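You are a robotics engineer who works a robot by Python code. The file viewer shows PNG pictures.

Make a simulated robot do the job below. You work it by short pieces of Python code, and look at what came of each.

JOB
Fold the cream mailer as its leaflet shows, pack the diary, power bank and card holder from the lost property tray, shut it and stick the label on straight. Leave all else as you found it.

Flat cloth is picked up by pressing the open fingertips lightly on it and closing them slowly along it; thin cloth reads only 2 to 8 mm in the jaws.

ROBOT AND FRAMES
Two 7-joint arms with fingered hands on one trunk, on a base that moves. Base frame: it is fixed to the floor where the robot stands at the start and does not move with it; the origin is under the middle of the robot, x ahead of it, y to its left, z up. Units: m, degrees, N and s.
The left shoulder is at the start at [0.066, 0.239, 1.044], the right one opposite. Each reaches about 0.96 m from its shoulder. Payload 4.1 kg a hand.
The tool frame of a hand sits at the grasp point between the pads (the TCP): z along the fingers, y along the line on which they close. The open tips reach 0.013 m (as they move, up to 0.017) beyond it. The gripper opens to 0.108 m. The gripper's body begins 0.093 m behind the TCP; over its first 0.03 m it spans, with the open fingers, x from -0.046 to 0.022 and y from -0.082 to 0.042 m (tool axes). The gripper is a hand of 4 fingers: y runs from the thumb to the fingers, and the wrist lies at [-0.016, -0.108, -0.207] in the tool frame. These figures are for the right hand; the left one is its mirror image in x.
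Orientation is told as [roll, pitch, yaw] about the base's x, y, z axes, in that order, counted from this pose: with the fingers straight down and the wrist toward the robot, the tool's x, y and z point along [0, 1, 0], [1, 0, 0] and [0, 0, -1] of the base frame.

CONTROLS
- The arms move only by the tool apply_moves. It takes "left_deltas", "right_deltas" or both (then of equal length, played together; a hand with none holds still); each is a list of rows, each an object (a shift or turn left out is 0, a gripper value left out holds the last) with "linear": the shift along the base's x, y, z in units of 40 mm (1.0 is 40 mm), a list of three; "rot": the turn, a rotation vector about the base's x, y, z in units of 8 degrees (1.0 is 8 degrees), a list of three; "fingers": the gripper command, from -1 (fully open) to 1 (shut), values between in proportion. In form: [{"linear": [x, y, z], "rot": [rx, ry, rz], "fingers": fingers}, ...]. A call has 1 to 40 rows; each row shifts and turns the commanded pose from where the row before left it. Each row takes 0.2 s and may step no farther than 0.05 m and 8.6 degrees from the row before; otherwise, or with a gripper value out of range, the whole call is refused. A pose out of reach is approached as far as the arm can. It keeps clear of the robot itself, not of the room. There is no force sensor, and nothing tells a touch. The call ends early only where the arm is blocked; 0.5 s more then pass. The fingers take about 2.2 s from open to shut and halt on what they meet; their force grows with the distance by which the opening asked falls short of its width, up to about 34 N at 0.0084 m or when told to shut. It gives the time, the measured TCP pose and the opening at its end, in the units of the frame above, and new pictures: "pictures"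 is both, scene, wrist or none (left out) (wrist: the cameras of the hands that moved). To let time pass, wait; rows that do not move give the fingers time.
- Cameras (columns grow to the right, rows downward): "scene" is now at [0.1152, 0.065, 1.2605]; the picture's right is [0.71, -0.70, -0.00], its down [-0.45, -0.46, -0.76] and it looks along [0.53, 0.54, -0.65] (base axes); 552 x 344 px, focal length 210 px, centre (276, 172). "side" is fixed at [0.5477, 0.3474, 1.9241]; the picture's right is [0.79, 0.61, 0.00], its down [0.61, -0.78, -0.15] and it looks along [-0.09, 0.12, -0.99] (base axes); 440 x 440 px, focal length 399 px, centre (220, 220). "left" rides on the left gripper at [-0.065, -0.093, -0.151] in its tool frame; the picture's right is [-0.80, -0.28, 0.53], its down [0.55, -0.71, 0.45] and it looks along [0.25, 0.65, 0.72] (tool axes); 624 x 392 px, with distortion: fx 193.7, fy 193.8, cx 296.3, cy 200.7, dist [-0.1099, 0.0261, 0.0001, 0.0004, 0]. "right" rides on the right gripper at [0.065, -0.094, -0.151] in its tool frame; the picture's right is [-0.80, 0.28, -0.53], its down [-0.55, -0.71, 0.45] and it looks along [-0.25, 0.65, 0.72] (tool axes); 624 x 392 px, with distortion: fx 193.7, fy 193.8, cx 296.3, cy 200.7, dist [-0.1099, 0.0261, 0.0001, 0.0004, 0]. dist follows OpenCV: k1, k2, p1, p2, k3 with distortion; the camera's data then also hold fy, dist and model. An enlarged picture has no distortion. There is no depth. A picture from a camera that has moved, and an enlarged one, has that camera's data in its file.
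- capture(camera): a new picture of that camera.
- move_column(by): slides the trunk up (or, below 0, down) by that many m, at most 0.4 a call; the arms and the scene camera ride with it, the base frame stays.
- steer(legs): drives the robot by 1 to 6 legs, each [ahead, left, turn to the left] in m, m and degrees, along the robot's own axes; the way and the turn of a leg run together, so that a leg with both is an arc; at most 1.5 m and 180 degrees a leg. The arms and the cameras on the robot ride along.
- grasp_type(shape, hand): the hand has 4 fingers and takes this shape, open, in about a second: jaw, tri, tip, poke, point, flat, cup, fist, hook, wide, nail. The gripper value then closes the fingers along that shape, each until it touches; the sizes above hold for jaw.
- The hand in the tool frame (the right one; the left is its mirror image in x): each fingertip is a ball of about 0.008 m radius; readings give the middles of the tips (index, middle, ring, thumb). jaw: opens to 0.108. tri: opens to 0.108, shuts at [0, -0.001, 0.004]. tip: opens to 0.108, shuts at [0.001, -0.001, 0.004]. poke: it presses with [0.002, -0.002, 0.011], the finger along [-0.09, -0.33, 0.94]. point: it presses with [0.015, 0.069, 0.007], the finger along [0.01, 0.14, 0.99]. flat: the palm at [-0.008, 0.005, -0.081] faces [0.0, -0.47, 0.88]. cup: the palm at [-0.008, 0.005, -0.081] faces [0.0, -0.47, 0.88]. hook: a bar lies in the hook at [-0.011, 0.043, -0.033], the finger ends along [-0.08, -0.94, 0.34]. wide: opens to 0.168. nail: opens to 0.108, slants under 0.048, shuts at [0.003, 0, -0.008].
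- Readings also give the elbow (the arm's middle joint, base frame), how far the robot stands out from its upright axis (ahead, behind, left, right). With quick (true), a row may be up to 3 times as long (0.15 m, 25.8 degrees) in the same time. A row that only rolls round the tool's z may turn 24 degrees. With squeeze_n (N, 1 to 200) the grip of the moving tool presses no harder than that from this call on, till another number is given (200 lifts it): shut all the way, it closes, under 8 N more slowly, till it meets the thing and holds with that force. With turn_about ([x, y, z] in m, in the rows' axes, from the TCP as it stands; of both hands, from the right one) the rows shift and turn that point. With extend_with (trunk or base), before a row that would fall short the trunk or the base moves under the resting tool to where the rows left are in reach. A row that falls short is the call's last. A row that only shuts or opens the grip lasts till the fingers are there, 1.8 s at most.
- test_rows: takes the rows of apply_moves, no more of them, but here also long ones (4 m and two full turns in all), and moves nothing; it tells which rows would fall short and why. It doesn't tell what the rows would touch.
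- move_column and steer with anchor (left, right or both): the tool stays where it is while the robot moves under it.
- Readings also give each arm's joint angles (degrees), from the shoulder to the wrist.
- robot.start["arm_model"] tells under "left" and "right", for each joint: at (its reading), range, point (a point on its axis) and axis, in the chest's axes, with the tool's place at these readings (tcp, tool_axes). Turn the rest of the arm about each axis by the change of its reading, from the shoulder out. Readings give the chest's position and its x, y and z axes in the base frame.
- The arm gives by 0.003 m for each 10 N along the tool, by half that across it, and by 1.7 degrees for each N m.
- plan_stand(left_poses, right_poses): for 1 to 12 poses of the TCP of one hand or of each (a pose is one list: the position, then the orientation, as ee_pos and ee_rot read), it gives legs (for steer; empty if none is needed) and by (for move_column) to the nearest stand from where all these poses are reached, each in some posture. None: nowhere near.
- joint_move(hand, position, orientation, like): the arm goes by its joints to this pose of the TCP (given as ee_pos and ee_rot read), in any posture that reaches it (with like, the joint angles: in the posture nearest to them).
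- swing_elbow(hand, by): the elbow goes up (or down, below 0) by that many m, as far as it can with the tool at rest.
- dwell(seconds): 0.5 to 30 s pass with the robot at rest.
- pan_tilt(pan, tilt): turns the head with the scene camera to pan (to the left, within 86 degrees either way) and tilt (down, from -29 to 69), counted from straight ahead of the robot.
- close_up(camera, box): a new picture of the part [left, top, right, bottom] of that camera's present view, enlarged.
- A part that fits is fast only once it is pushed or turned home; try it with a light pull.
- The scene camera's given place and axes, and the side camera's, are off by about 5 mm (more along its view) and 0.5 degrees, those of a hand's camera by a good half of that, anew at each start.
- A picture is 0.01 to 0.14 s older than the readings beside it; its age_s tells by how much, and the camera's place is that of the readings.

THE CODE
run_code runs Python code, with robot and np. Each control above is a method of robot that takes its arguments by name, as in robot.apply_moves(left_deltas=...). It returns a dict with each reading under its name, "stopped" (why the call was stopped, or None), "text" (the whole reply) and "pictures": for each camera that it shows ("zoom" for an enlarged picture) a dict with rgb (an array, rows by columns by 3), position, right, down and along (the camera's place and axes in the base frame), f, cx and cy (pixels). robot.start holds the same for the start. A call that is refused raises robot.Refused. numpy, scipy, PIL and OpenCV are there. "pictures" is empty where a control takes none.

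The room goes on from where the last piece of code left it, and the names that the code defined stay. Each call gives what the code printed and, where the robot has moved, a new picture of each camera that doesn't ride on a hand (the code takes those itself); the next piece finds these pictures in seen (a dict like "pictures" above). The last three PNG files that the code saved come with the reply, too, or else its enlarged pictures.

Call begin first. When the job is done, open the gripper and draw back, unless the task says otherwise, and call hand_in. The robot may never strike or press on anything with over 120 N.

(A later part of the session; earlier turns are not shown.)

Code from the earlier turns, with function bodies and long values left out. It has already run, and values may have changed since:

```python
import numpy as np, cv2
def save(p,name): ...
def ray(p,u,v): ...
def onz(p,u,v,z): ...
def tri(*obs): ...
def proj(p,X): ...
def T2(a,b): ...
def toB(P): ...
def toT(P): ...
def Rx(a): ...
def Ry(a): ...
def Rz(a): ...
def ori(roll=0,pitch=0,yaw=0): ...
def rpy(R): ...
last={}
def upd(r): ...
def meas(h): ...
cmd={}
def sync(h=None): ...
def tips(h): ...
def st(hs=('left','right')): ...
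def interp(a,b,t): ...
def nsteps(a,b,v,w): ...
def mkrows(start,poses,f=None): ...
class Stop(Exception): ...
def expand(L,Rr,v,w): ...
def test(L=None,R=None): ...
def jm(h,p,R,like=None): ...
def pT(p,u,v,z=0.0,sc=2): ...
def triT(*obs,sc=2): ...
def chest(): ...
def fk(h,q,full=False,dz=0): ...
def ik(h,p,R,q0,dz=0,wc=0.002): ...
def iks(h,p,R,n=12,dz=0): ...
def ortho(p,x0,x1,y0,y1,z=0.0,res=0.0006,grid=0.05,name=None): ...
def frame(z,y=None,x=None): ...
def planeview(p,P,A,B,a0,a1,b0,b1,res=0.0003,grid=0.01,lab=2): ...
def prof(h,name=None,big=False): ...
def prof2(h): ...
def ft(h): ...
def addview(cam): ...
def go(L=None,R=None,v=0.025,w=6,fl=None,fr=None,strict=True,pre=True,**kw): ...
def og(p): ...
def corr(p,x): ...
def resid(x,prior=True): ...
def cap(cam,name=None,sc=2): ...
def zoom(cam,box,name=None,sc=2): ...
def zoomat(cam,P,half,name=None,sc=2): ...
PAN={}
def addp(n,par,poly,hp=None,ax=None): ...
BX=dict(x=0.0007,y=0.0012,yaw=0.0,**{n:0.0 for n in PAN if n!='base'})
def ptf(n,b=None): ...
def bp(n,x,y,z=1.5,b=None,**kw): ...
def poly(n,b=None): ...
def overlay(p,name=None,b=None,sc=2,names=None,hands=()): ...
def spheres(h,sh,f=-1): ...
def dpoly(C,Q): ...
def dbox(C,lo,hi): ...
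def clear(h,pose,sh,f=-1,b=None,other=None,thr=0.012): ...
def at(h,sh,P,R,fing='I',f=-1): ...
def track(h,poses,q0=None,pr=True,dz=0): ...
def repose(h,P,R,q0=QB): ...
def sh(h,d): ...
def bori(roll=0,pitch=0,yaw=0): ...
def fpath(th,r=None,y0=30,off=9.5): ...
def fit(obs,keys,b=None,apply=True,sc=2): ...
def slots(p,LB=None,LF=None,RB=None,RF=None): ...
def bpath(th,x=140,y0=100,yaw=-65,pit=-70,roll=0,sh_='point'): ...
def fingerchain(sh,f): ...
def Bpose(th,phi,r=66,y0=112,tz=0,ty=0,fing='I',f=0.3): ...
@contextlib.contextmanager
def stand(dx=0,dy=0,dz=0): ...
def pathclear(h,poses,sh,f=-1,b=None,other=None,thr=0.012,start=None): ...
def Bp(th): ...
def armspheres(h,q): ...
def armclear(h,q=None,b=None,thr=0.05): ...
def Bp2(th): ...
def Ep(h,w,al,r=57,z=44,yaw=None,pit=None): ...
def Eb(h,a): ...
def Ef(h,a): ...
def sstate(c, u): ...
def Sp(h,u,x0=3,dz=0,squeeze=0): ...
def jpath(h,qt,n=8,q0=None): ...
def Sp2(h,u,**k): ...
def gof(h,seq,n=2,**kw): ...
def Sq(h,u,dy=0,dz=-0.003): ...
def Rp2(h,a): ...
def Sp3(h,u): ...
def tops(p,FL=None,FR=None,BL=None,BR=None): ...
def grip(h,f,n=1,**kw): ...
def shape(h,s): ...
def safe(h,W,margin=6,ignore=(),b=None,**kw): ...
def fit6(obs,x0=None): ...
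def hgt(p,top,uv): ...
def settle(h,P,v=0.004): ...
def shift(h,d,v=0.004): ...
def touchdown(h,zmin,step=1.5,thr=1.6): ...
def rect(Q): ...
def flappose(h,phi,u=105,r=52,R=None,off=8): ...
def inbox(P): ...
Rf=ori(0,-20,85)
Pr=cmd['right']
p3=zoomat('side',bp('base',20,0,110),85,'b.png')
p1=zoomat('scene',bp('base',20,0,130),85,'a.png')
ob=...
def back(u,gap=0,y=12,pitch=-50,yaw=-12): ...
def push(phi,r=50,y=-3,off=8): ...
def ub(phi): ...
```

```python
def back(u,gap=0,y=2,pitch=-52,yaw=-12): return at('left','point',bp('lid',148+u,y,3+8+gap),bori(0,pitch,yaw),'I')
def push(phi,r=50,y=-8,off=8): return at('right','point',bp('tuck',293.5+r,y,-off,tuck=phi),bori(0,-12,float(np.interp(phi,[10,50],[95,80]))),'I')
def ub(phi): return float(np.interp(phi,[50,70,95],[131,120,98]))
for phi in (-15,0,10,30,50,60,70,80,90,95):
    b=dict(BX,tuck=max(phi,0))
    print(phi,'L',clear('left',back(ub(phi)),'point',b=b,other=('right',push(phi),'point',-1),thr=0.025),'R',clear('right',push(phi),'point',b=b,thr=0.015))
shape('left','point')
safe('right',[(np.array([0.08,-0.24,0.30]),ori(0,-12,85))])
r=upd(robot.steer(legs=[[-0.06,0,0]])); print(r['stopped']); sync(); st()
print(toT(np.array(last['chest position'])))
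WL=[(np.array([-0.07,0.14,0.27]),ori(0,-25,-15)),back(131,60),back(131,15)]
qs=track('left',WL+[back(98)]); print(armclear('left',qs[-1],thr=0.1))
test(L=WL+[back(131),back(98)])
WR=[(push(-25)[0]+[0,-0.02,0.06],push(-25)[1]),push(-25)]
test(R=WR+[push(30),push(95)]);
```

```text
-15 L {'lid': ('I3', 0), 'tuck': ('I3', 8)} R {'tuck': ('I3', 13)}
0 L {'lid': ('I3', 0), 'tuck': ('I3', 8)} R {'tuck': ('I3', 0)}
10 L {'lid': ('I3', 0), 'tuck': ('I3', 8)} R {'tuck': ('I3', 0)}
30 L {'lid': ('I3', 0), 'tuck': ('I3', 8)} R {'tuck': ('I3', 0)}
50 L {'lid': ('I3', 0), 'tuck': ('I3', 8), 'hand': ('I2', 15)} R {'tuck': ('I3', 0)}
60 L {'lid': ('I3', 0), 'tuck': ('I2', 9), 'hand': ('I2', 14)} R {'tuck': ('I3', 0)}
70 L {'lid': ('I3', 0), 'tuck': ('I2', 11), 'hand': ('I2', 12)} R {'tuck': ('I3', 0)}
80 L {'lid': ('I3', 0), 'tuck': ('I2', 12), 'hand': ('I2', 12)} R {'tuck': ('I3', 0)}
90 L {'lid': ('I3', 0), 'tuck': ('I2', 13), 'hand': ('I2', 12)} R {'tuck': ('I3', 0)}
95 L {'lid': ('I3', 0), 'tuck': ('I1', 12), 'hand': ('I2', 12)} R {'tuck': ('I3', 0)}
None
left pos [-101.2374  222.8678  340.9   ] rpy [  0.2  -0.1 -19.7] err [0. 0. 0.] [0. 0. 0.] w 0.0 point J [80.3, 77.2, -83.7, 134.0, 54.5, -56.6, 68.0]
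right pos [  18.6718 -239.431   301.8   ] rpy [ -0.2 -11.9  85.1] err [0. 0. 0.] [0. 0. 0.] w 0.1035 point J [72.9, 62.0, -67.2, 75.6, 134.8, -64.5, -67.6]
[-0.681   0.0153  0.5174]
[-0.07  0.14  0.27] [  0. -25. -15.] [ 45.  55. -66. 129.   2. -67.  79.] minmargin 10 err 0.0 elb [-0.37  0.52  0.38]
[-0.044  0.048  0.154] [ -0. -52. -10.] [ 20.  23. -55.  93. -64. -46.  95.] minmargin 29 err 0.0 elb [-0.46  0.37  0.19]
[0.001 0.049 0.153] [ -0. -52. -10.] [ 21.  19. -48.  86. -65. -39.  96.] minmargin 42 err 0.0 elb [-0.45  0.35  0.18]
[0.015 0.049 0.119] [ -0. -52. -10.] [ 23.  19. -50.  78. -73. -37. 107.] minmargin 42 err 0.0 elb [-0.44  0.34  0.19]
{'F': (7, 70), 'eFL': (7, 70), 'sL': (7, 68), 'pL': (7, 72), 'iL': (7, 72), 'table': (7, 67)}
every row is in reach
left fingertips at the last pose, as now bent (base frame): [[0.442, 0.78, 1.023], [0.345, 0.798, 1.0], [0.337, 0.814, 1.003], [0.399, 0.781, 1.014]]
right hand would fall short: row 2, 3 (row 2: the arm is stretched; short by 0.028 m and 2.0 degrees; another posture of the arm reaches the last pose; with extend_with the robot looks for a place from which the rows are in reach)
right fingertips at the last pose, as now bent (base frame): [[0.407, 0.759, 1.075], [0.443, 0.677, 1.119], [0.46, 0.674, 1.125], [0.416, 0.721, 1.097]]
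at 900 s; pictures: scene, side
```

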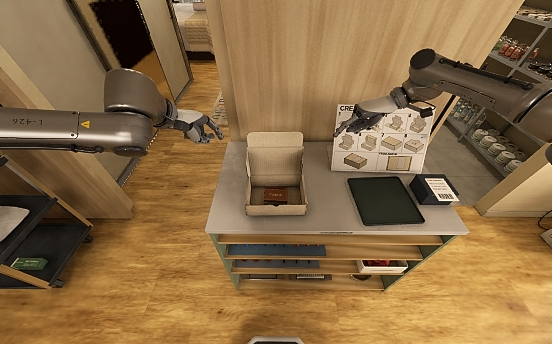

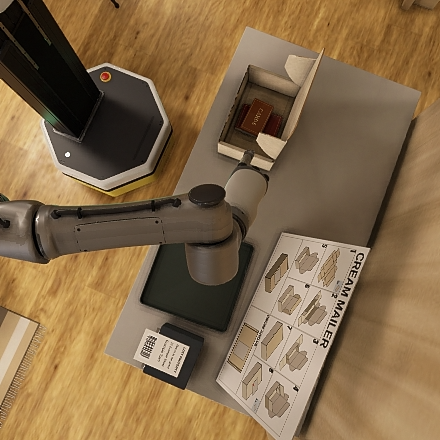

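```python
def push(phi,r=51,y=-8,off=8): return at('right','point',bp('tuck',293.5+r,y,-off,tuck=phi),bori(0,8,72),'I')
for phi in (-20,0,10,30,50,70,95):
    b=dict(BX,tuck=max(phi,0))
    S,N=spheres('right','point'); P=push(phi); C=S[:,:3]@P[1].T+P[0]; R_,t_=ptf('tuck',b); dd=dpoly(C,(PAN['tuck']['poly']-[0,0,0.0015])@R_.T+t_)-S[:,3]-0.0015
    print(phi,{n:round(min(d for d,m in zip(dd,N) if m==n)*1000) for n in ('I3','I2','T3','T2','M2')})
WR=[(np.array([0.05,-0.16,0.345]),push(-22)[1]),(push(-22)[0]+[0,0,0.06],push(-22)[1]),push(-22)]
test(R=WR+[push(30),push(95)]); track('right',WR+[push(30),push(95)]);
```

```text
-20 {'I3': 17, 'I2': 18, 'T3': 12, 'T2': 12, 'M2': 27}
0 {'I3': 0, 'I2': 2, 'T3': 6, 'T2': 12, 'M2': 20}
10 {'I3': 0, 'I2': 5, 'T3': 8, 'T2': 13, 'M2': 23}
30 {'I3': 0, 'I2': 11, 'T3': 15, 'T2': 19, 'M2': 29}
50 {'I3': 0, 'I2': 15, 'T3': 21, 'T2': 25, 'M2': 35}
70 {'I3': 0, 'I2': 18, 'T3': 27, 'T2': 32, 'M2': 39}
95 {'I3': 0, 'I2': 19, 'T3': 32, 'T2': 38, 'M2': 36}
every row is in reach
right fingertips at the last pose, as now bent (base frame): [[0.406, 0.758, 1.075], [0.431, 0.693, 1.146], [0.447, 0.69, 1.154], [0.41, 0.73, 1.109]]
[ 0.05  -0.16   0.345] [-0.  8. 74.] [ 79.  50. -62.  79. 103. -72. -30.] minmargin 43 err 0.0 elb [-0.26 -0.41  0.54]
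[ 0.09  -0.051  0.332] [-0.  8. 74.] [ 83.  33. -62.  62.  98. -72. -30.] minmargin 43 err 0.0 elb [-0.22 -0.3   0.53]
[ 0.09  -0.051  0.272] [-0.  8. 74.] [ 78.  30. -61.  62.  94. -69. -31.] minmargin 46 err 0.0 elb [-0.22 -0.3   0.49]
[ 0.045 -0.052  0.279] [-0.  8. 74.] [ 76.  38. -64.  79.  93. -66. -21.] minmargin 49 err 0.0 elb [-0.23 -0.35  0.49]
[ 0.009 -0.053  0.236] [-0.  8. 74.] [ 71.  41. -66.  88.  88. -62. -15.] minmargin 53 err 0.0 elb [-0.24 -0.37  0.47]
at 900 s; pictures: scene, side
```

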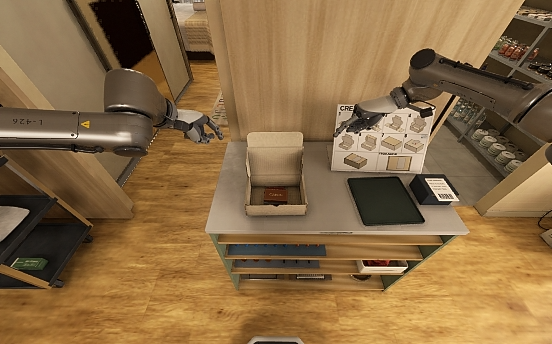

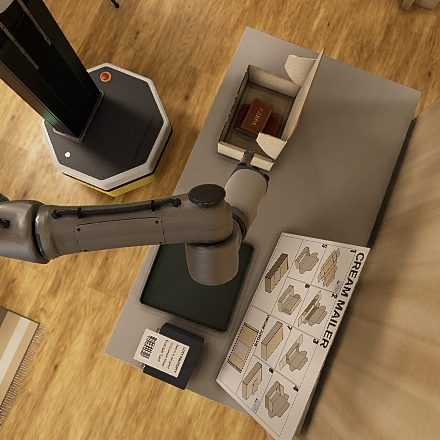

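```python
WL=[(np.array([-0.12,0.13,0.27]),ori(0,-25,-15)),back(131,90),back(131,15)]
safe('left',WL[:2],margin=15); print(armclear('left',thr=0.1))
safe('left',WL[2:],margin=10,v=0.012)
safe('right',WR[:2],margin=10); safe('right',WR[2:],margin=8,v=0.012)
st(); print(armclear('left',thr=0.1))
p3=zoomat('side',bp('base',20,0,150),100); overlay(p3,'b.png'); p1=zoomat('scene',bp('base',20,0,180),100); overlay(p1,'a.png'); pc=cap('right'); overlay(pc,'c.png')
```

```text
{}
left pos [  1.9514  50.2258 152.1   ] rpy [ -0.3 -52.  -10.2] err [ 0.5  1.4 -0.6] [-0.2  0.  -0.1] w 0.0 point J [48.4, 34.3, -89.2, 90.5, -47.3, -67.2, 119.2]
right pos [ 92.1847 -50.6638 268.9   ] rpy [-0.   8.2 73.8] err [ 1.9  0.  -3. ] [-0.2  0.1  0.1] w 0.1035 point J [87.5, 34.5, -81.9, 63.2, 112.1, -58.0, -33.5]
{'F': (7, 96), 'eFL': (7, 96), 'sL': (7, 94), 'pL': (7, 99), 'iL': (7, 98)}
at 910 s; pictures: scene, side, b.png, a.png, c.png
```

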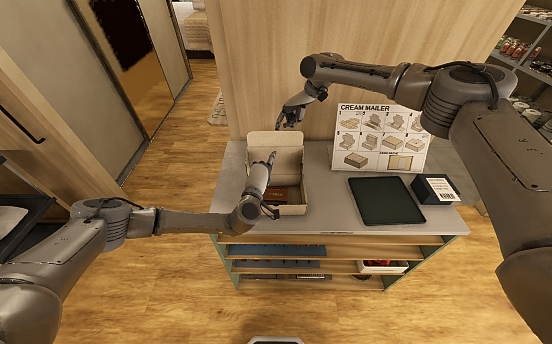

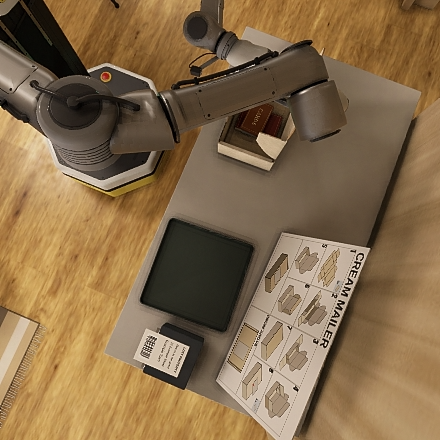

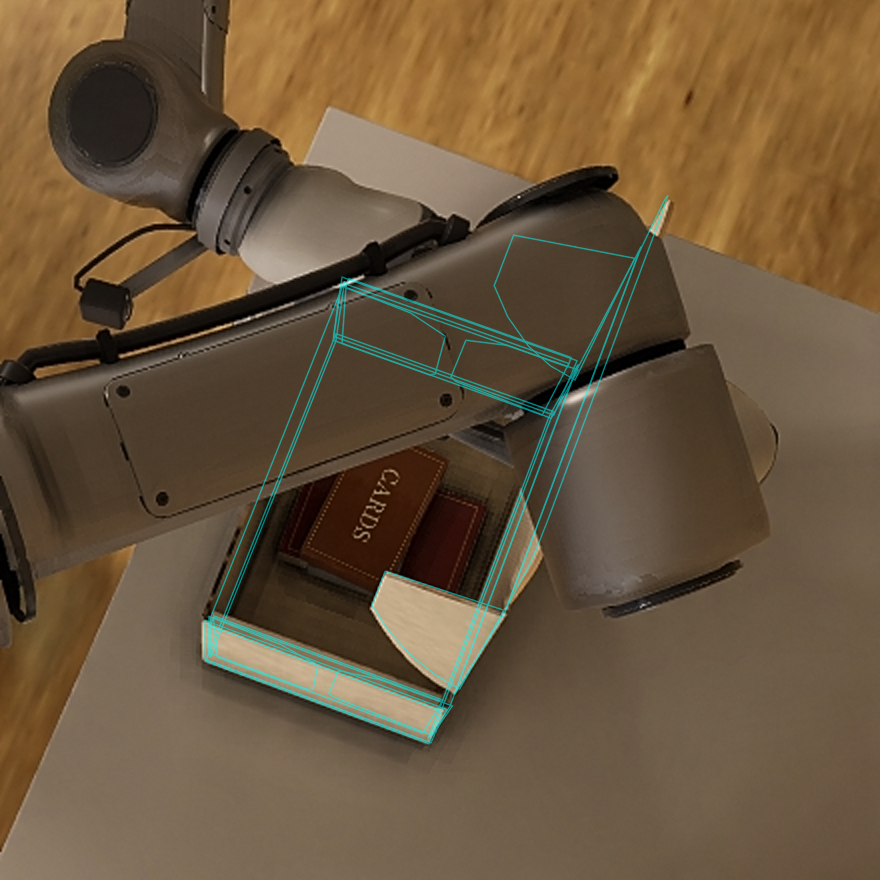

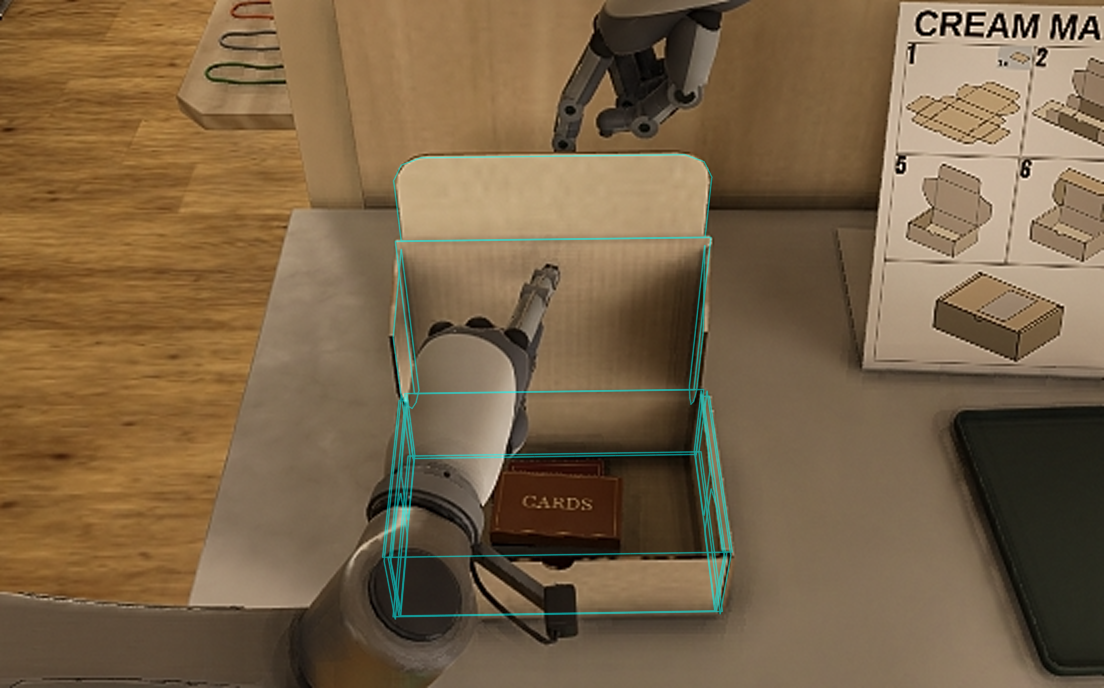

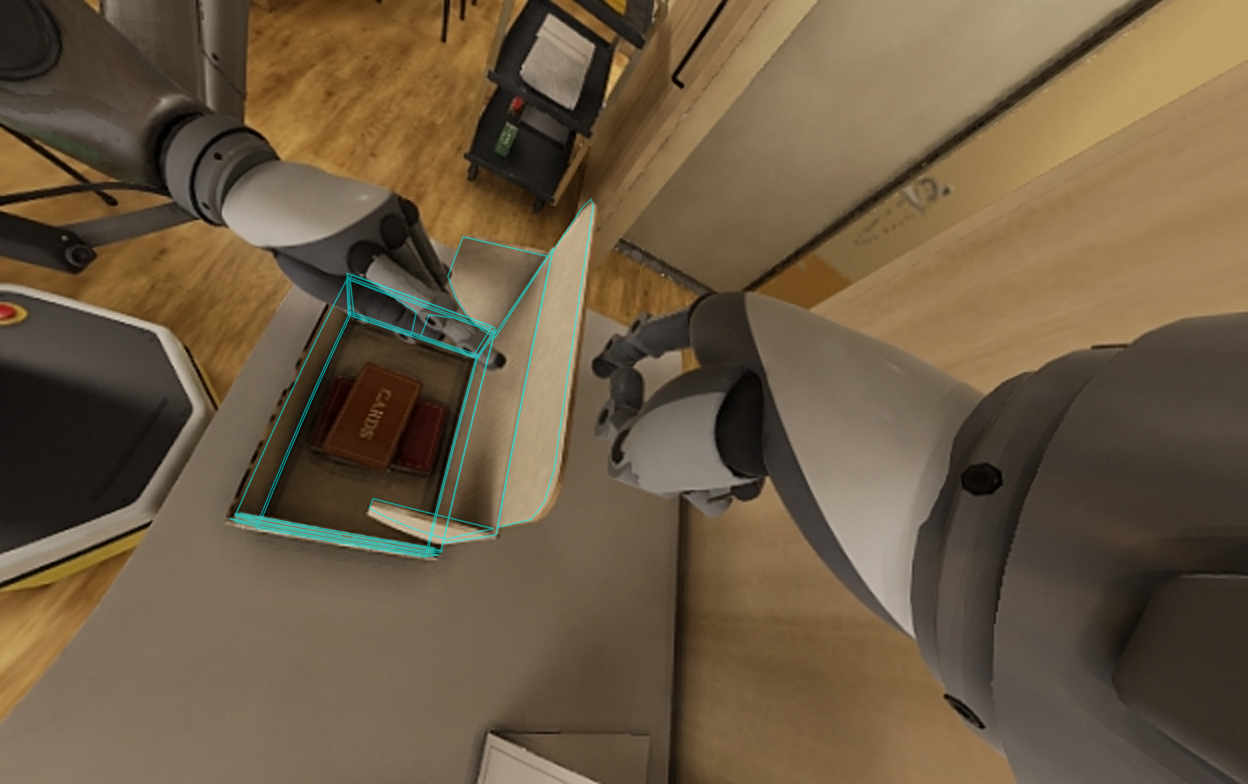

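```python
go(L=back(131,1,y=0),v=0.006)
go(R=[push(p,y=-4) for p in range(-14,51,8)],v=0.007)
BX['tuck']=50
st(); print(ft('left')[0],ft('right')[0])
p1=zoomat('scene',bp('base',20,0,160),100); overlay(p1,'a.png'); pc=cap('right'); overlay(pc,'c.png'); pl=cap('left'); overlay(pl,'b.png')
```

```text
left pos [ 15.1156  47.1917 150.6   ] rpy [  0.  -52.4 -10.7] err [-0.3 -0.  -1.5] [-0.1 -0.4 -0.4] w 0.1034 point J [49.5, 33.9, -89.2, 88.4, -47.2, -65.8, 120.4]
right pos [ 32.9157 -48.4475 270.9   ] rpy [-0.1  7.7 73.2] err [3.7 0.  0.3] [ 0.3 -0.2 -0.5] w 0.0 point J [90.5, 43.7, -89.2, 85.0, 109.1, -48.3, -19.9]
[-15.4  66.7   0.8] [14.3 69.1  0.2]
at 915 s; pictures: scene, side, a.png, c.png, b.png
```

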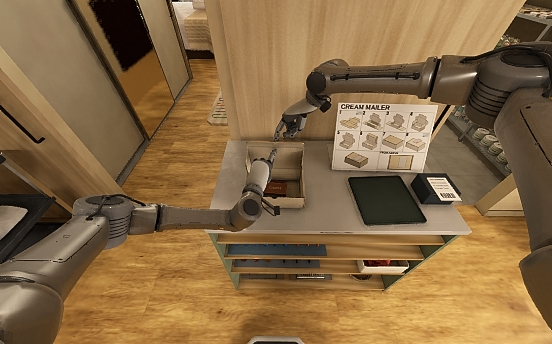

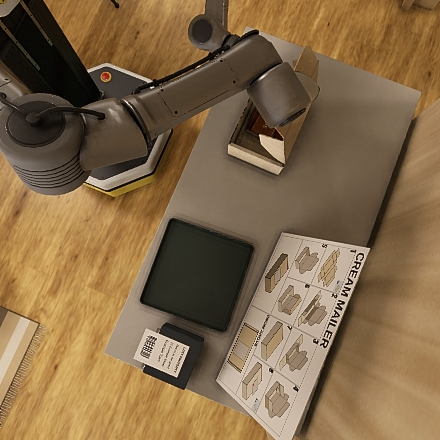

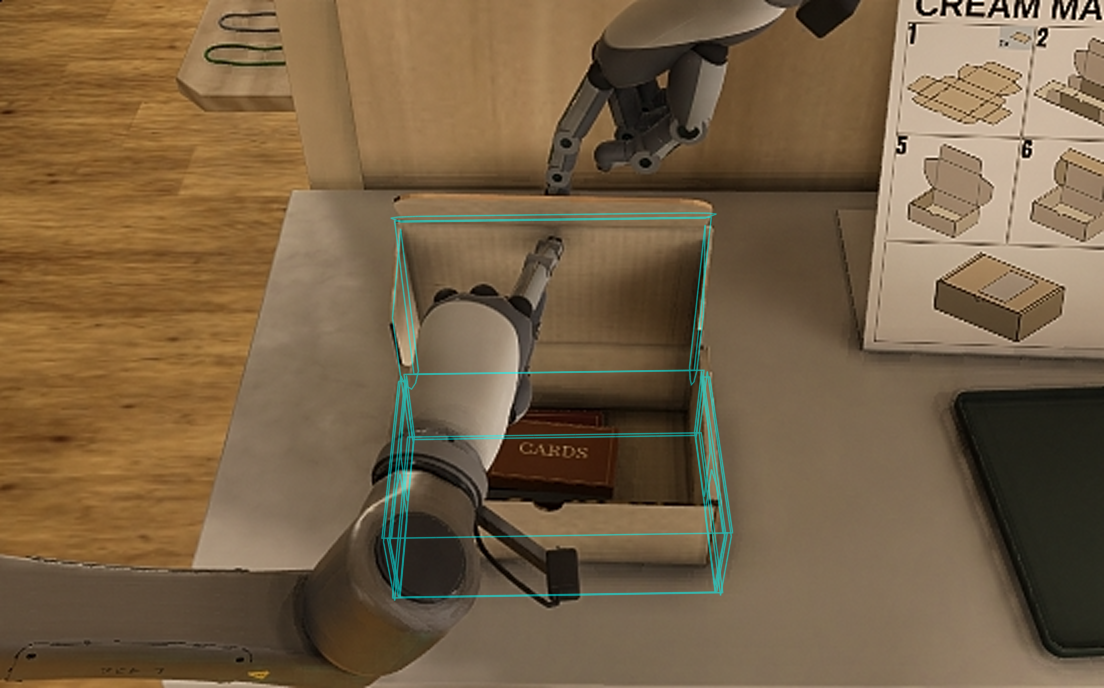

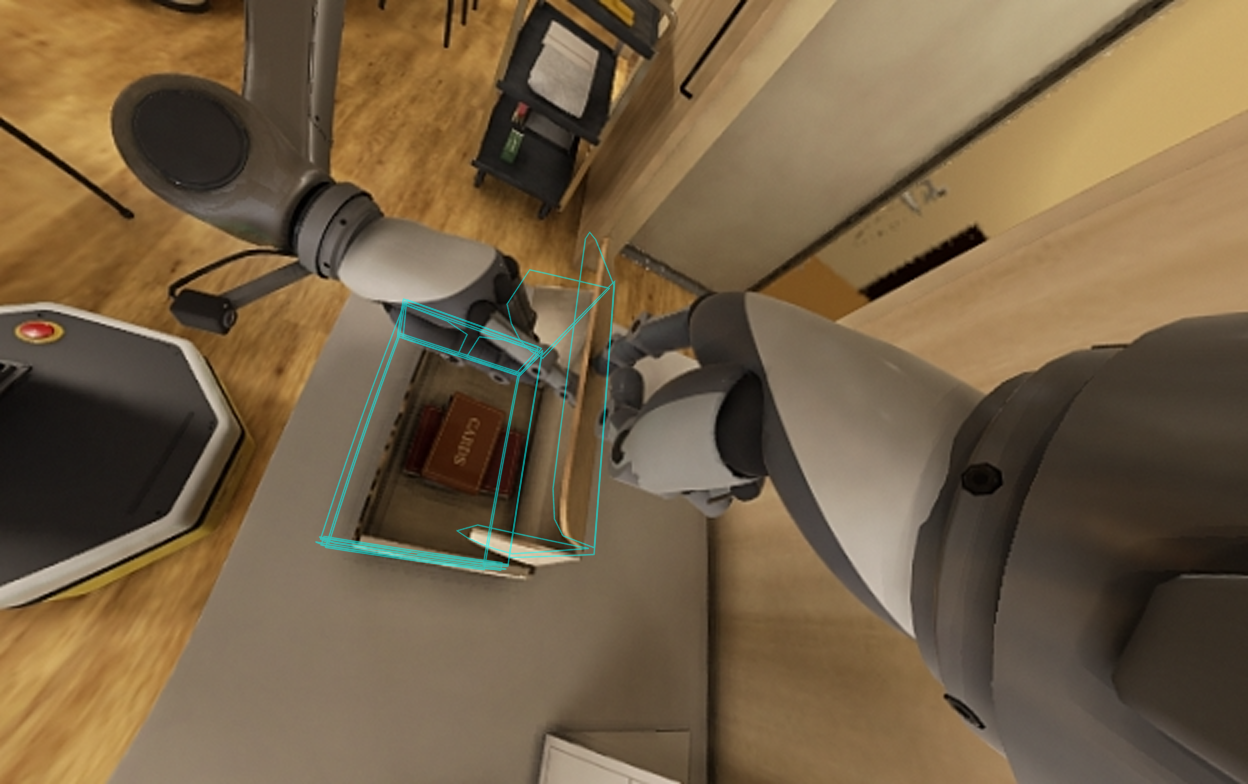

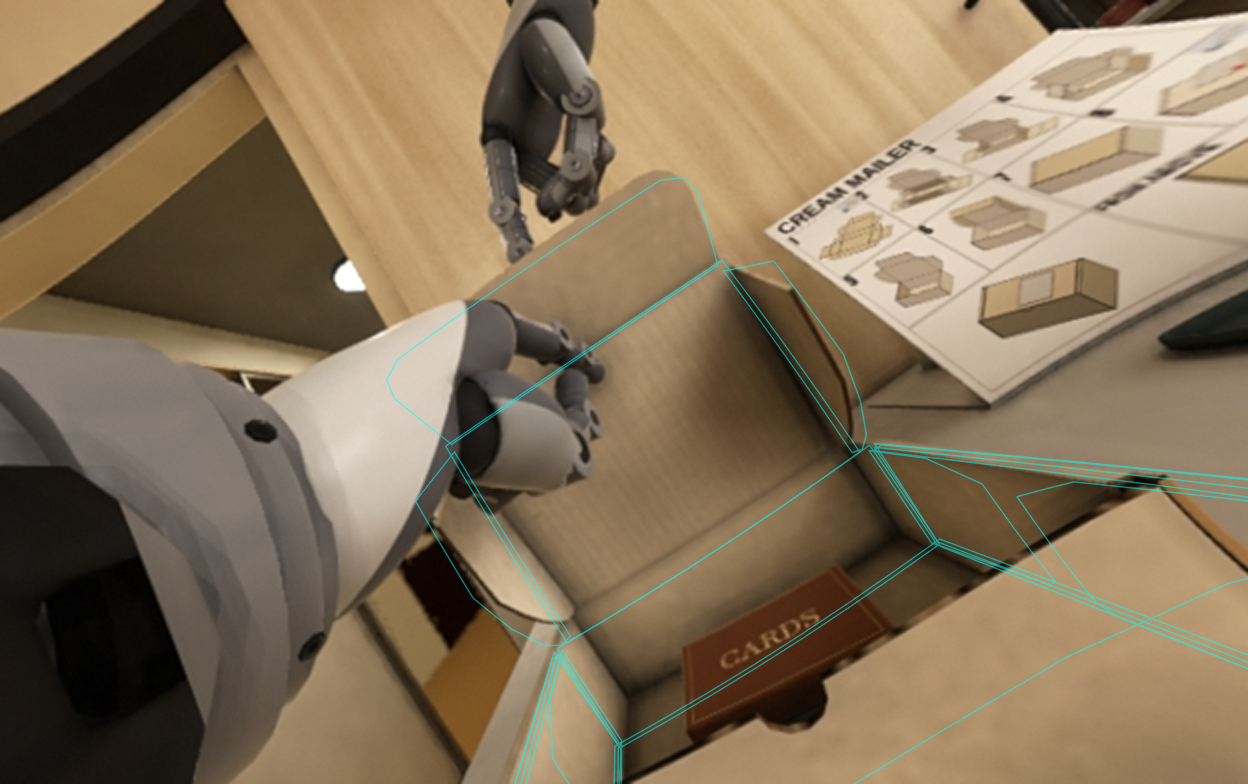

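```python
p3=zoomat('side',bp('base',40,-20,100),75,'b.png'); p1=zoomat('scene',bp('base',40,0,150),70,'a.png'); pc=zoom('right',[150,100,390,310],'c.png')
```

```text
at 915 s; pictures: b.png, a.png, c.png
```

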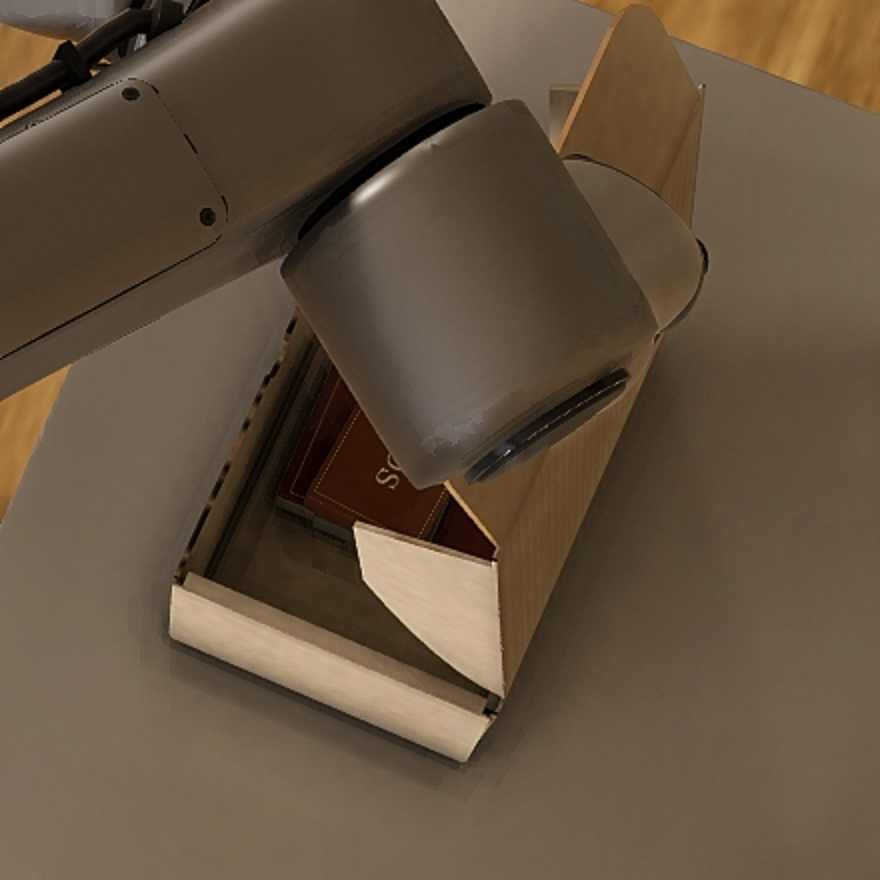

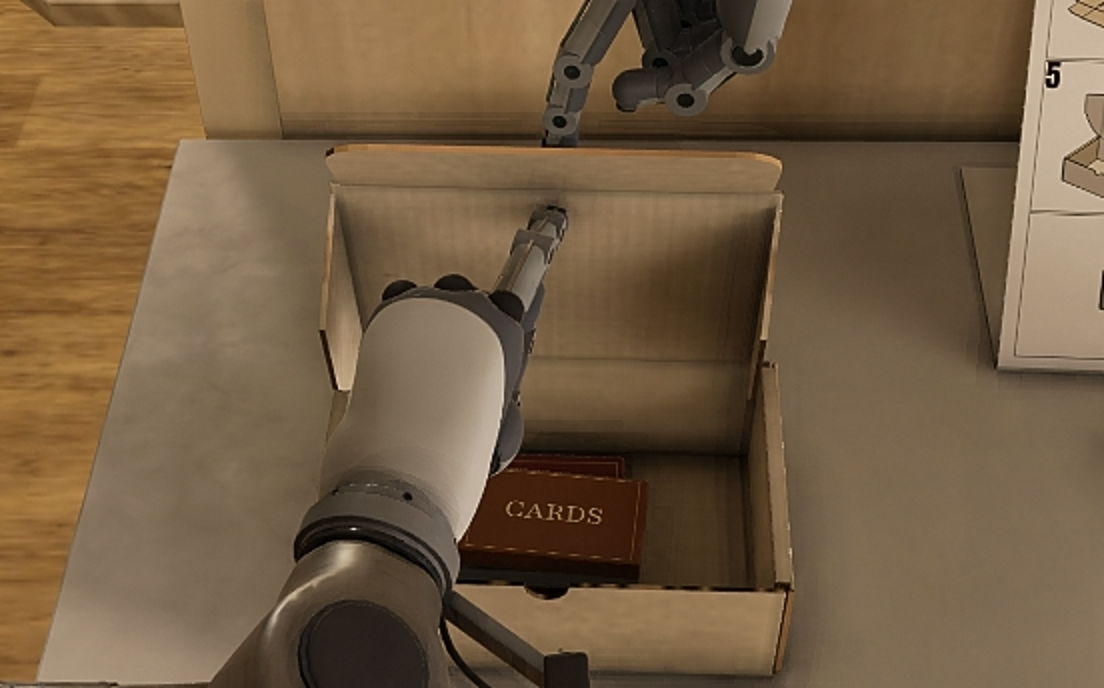

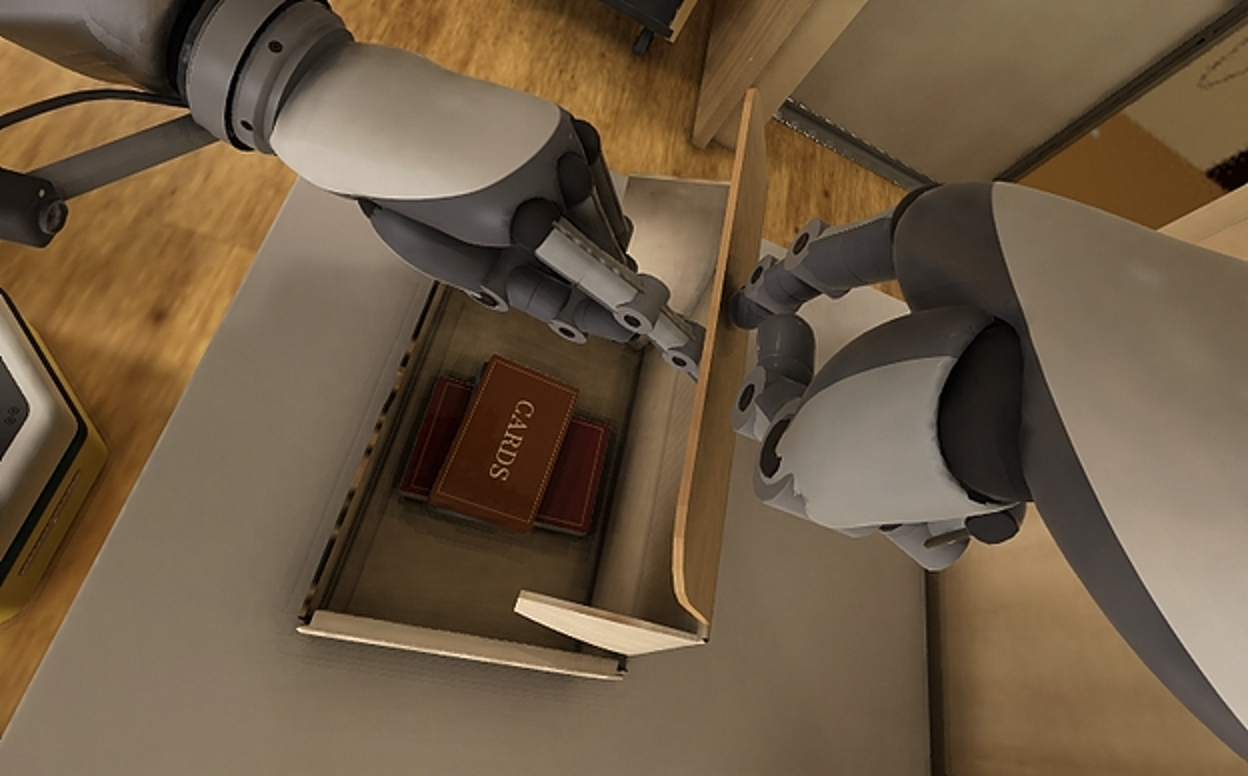

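```python
ob=tops(p1,None,(792,588),None,(775,365))+tops(p3,None,(175,582),None,(497,713))+[(p1,332,185,'lid',293.5,107,1.5),(p1,781,195,'lid',293.5,-107,1.5),(p1,555,149,'tuck',360.5,0,1.5),(p1,323,331,'dL',264,171,1.5),(p3,356,524,'dR',264,-171,1.5),(p3,497,550,'lid',293.5,-107,1.5),(p3,703,88,'lid',293.5,107,1.5)]
fit(ob,['x','y','yaw','lid','tuck'])
def inpan(n,P,b=None):
    R_,t_=ptf(n,b); return (R_.T@(np.array(P)-t_))*1000
def tipw(h,i=0): p,R=meas(h); return p+R@ft(h)[i]/1000
print('left tip in lid',inpan('lid',tipw('left')),'right tip in tuck',inpan('tuck',tipw('right')))
overlay(pc,'c.png'); overlay(p1,'a.png');
```

```text
{'x': 0.014, 'y': 0.0264, 'yaw': -1.3448, 'lid': 15.1799, 'tuck': 23.9233} res [-0.8 -0.6 -0.7 -3.1  0.5  3.2 -5.4  7.3 -4.9 -2.4 -1.4 -2.7 -6.5 -0.2 -3.9  2.  -3.5 -1.5 -1.9  9.9  0.9 -4.2]
left tip in lid [282.0813  -1.1106  13.3753] right tip in tuck [343.2317  -4.6097  -6.3284]
at 915 s; pictures: c.png, a.png
```

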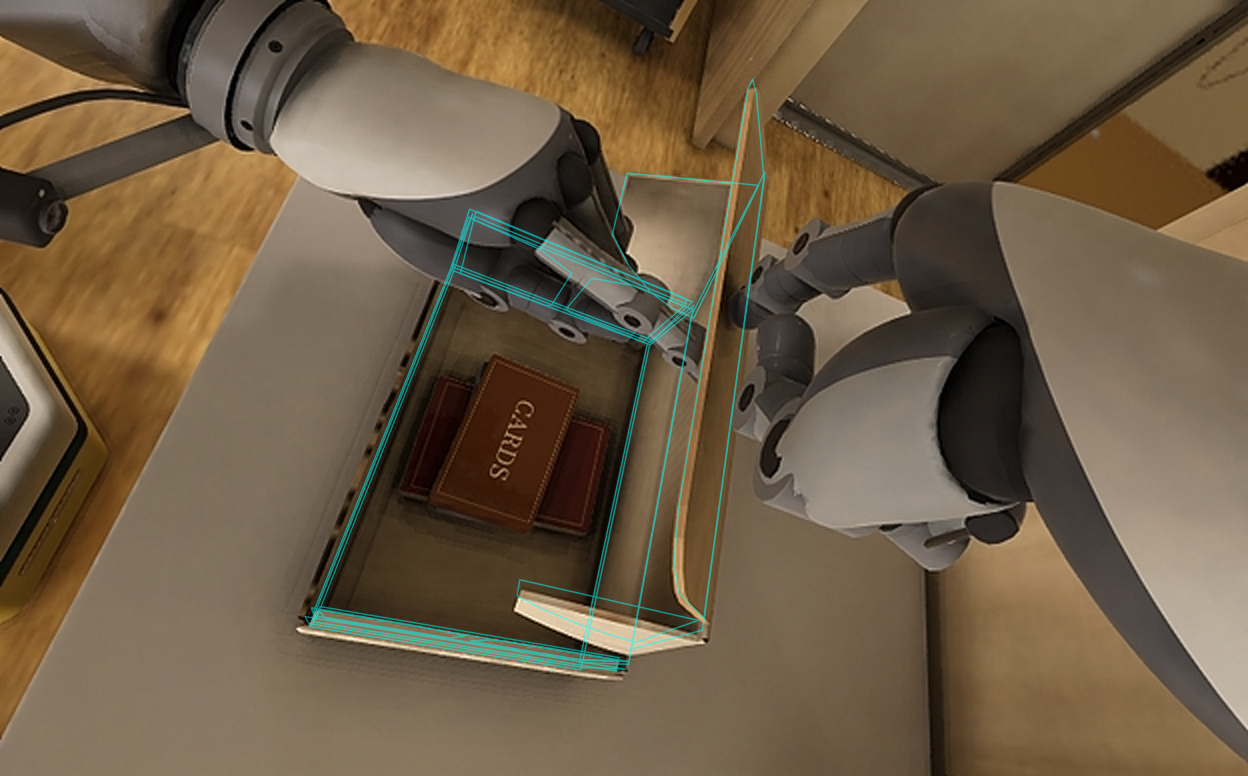

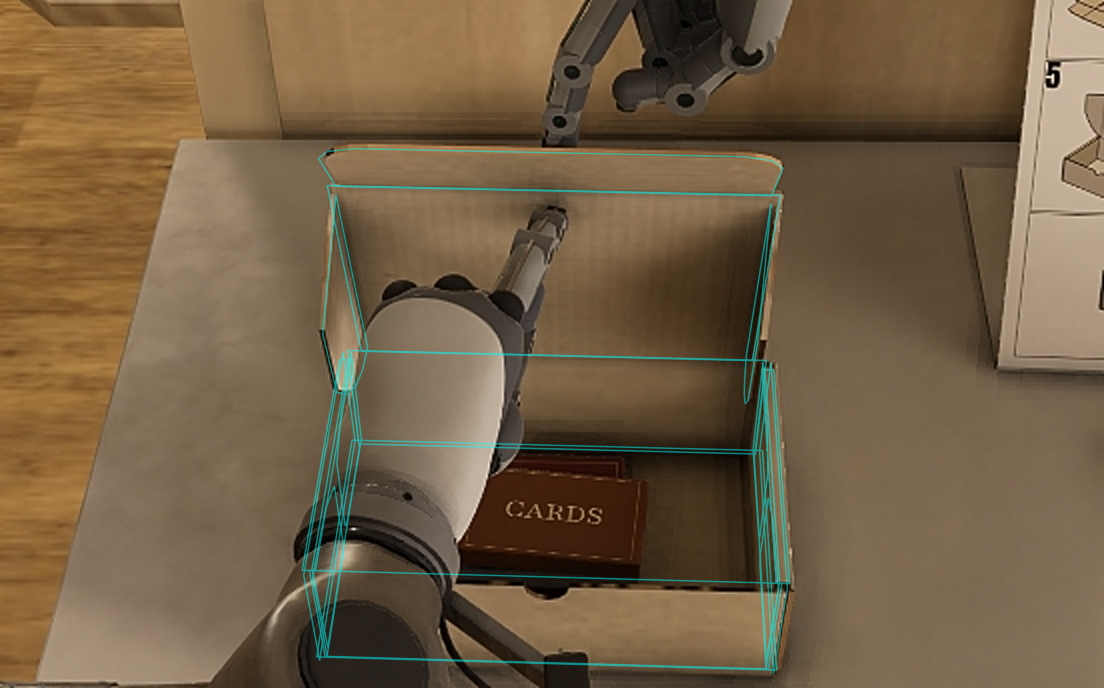

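```python
BX['lid']=14.5; BX['tuck']=26
def ub(phi): return float(np.interp(phi,[26,55,75,92],[133,122,106,88]))
def back(u,gap=0,y=0,pitch=-55,yaw=-10): return at('left','point',bp('lid',148+u,y,3+8+gap),bori(0,pitch,yaw),'I')
for phi in (30,40,50,60,70,80,92):
    b=dict(BX,tuck=phi)
    print(phi,'L',clear('left',back(ub(phi),1),'point',b=b,other=('right',push(phi),'point',-1),thr=0.025))
print(back(133,1)[0]-cmd['left'][0], push(30,y=-4)[0]-cmd['right'][0])
ph=list(range(34,67,4))
go(L=[back(ub(p),1) for p in ph],R=[push(p,y=-3) for p in ph],v=0.006)
BX['tuck']=62
st()
p3=zoomat('side',bp('base',20,-20,100),75); overlay(p3,'b.png'); p1=zoomat('scene',bp('base',20,0,150),70); overlay(p1,'a.png'); pc=zoom('right',[150,100,390,310]); overlay(pc,'c.png');
```

```text
30 L {'lid': ('I3', 1), 'tuck': ('I3', 8), 'hand': ('I2', 21)}
40 L {'lid': ('I3', 1), 'tuck': ('I2', 10), 'hand': ('I2', 18)}
50 L {'lid': ('I3', 1), 'tuck': ('I2', 10), 'hand': ('I2', 14)}
60 L {'lid': ('I3', 1), 'tuck': ('I2', 13), 'hand': ('I2', 12)}
70 L {'lid': ('I3', 1), 'tuck': ('I2', 13), 'hand': ('I2', 12)}
80 L {'lid': ('I3', 1), 'tuck': ('I1', 15), 'hand': ('I2', 13)}
92 L {'lid': ('I3', 1), 'tuck': ('I1', 14), 'hand': ('I1', 16)}
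[ 0.0052  0.0006 -0.0052] [-0.0004  0.0018  0.0004]
left pos [ 23.4201  47.644  128.5   ] rpy [ -0.2 -55.6 -11.4] err [-1.2 -0.1  1. ] [-0.2 -0.6 -0.2] w 0.1034 point J [48.1, 31.6, -89.8, 80.4, -54.3, -64.2, 127.6]
right pos [  9.7904 -46.2472 247.9   ] rpy [ 0.3  7.6 70.6] err [ 2.  -1.1  1.1] [ 0.5  0.1 -0.1] w 0.0 point J [89.7, 45.2, -92.2, 91.5, 103.6, -43.2, -11.4]
at 918 s; pictures: scene, side, b.png, a.png, c.png
```

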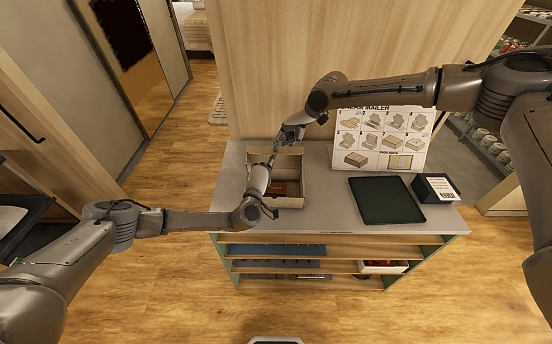

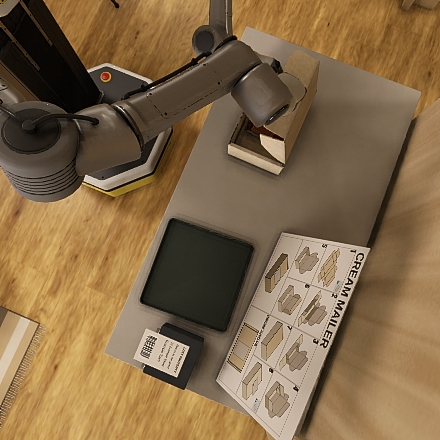

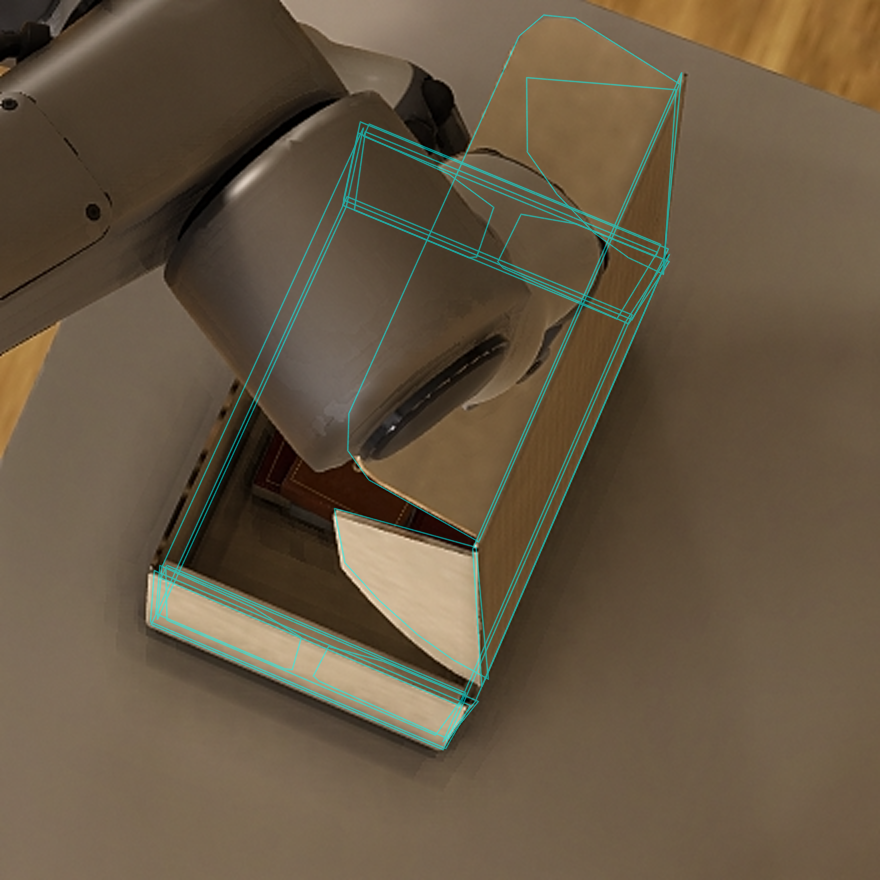

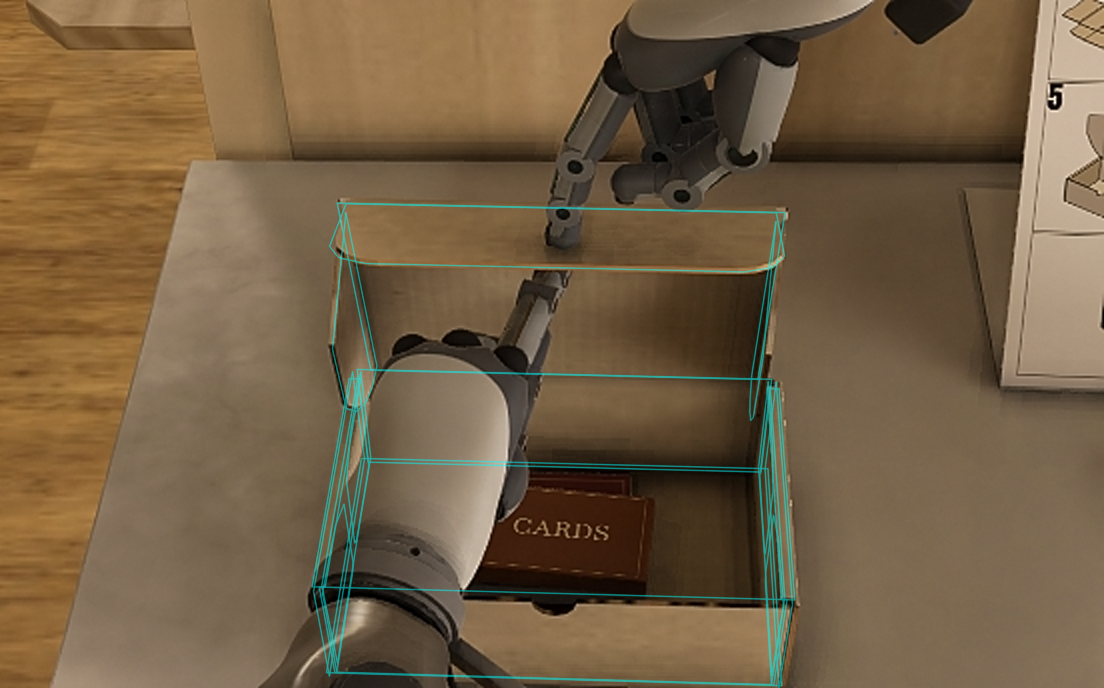

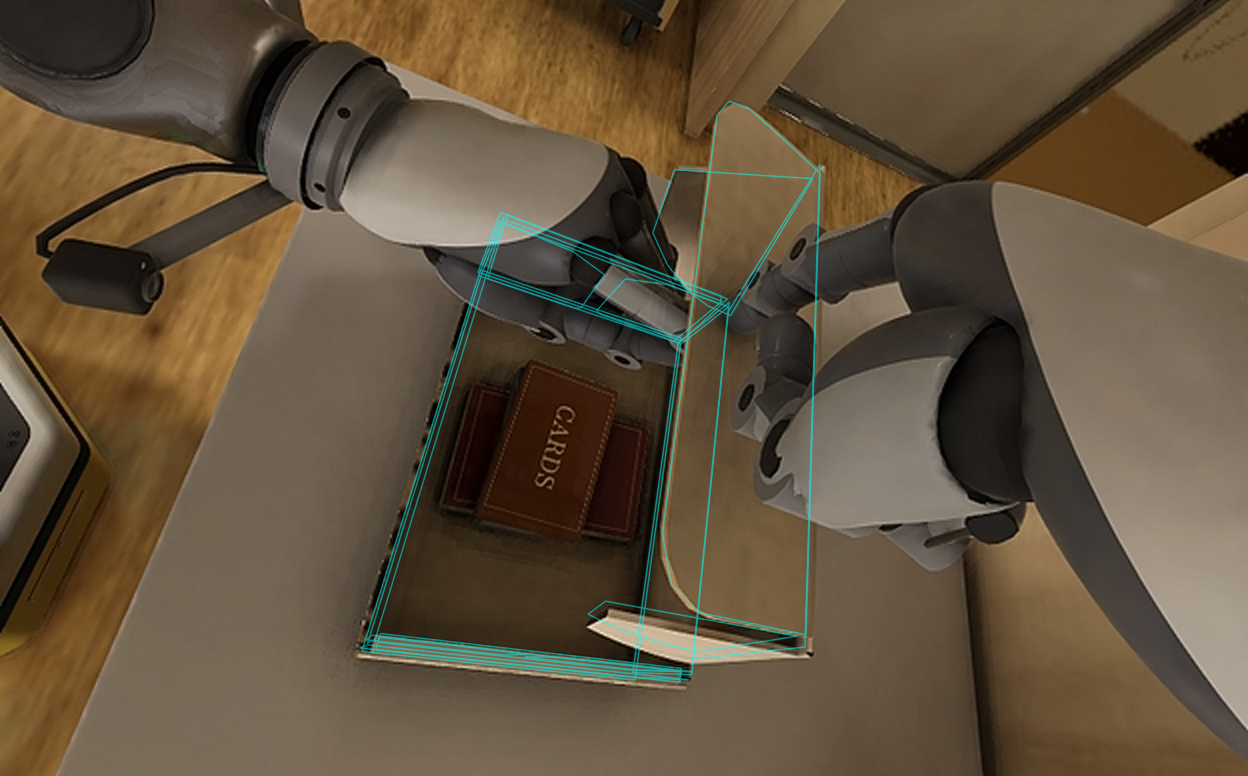

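```python
ph=list(range(70,99,4))
go(L=[back(ub(p-4),1) for p in ph],R=[push(p,y=-3) for p in ph],v=0.006)
BX['tuck']=94
p1=zoomat('scene',bp('base',20,0,150),70); overlay(p1,'c.png')
ph=list(range(92,35,-8))
go(R=[push(p,y=-3) for p in ph],v=0.008)
go(R=(cmd['right'][0]+[0.0,-0.03,0.06],cmd['right'][1]))
go(L=(cmd['left'][0]+[-0.09,0.015,0.012],cmd['left'][1]),v=0.012)
BX['tuck']=55; BX['lid']=2
safe('right',[(np.array([0.0,-0.25,0.32]),ori(0,0,60))])
safe('left',[(np.array([-0.12,0.20,0.20]),ori(0,-25,-40))])
st()
p3=zoomat('side',bp('base',20,0,100),85,'b.png'); p1=zoomat('scene',bp('base',20,0,130),75,'a.png')
```

```text
left pos [-117.4951  199.0818  201.1   ] rpy [ -0.1 -25.  -39.8] err [ 2.5 -0.9  1.1] [-0.1  0.1  0.2] w 0.1034 point J [60.0, 75.9, -97.7, 117.2, -42.0, -19.7, 121.3]
right pos [  -0.6082 -248.3152  318.6   ] rpy [ 0.  -0.1 59.9] err [-0.6  1.7 -1.4] [ 0.1 -0.1 -0.1] w 0.0 point J [85.0, 72.3, -85.2, 99.2, 114.3, -44.1, -24.1]
at 930 s; pictures: scene, side, c.png, b.png, a.png
```

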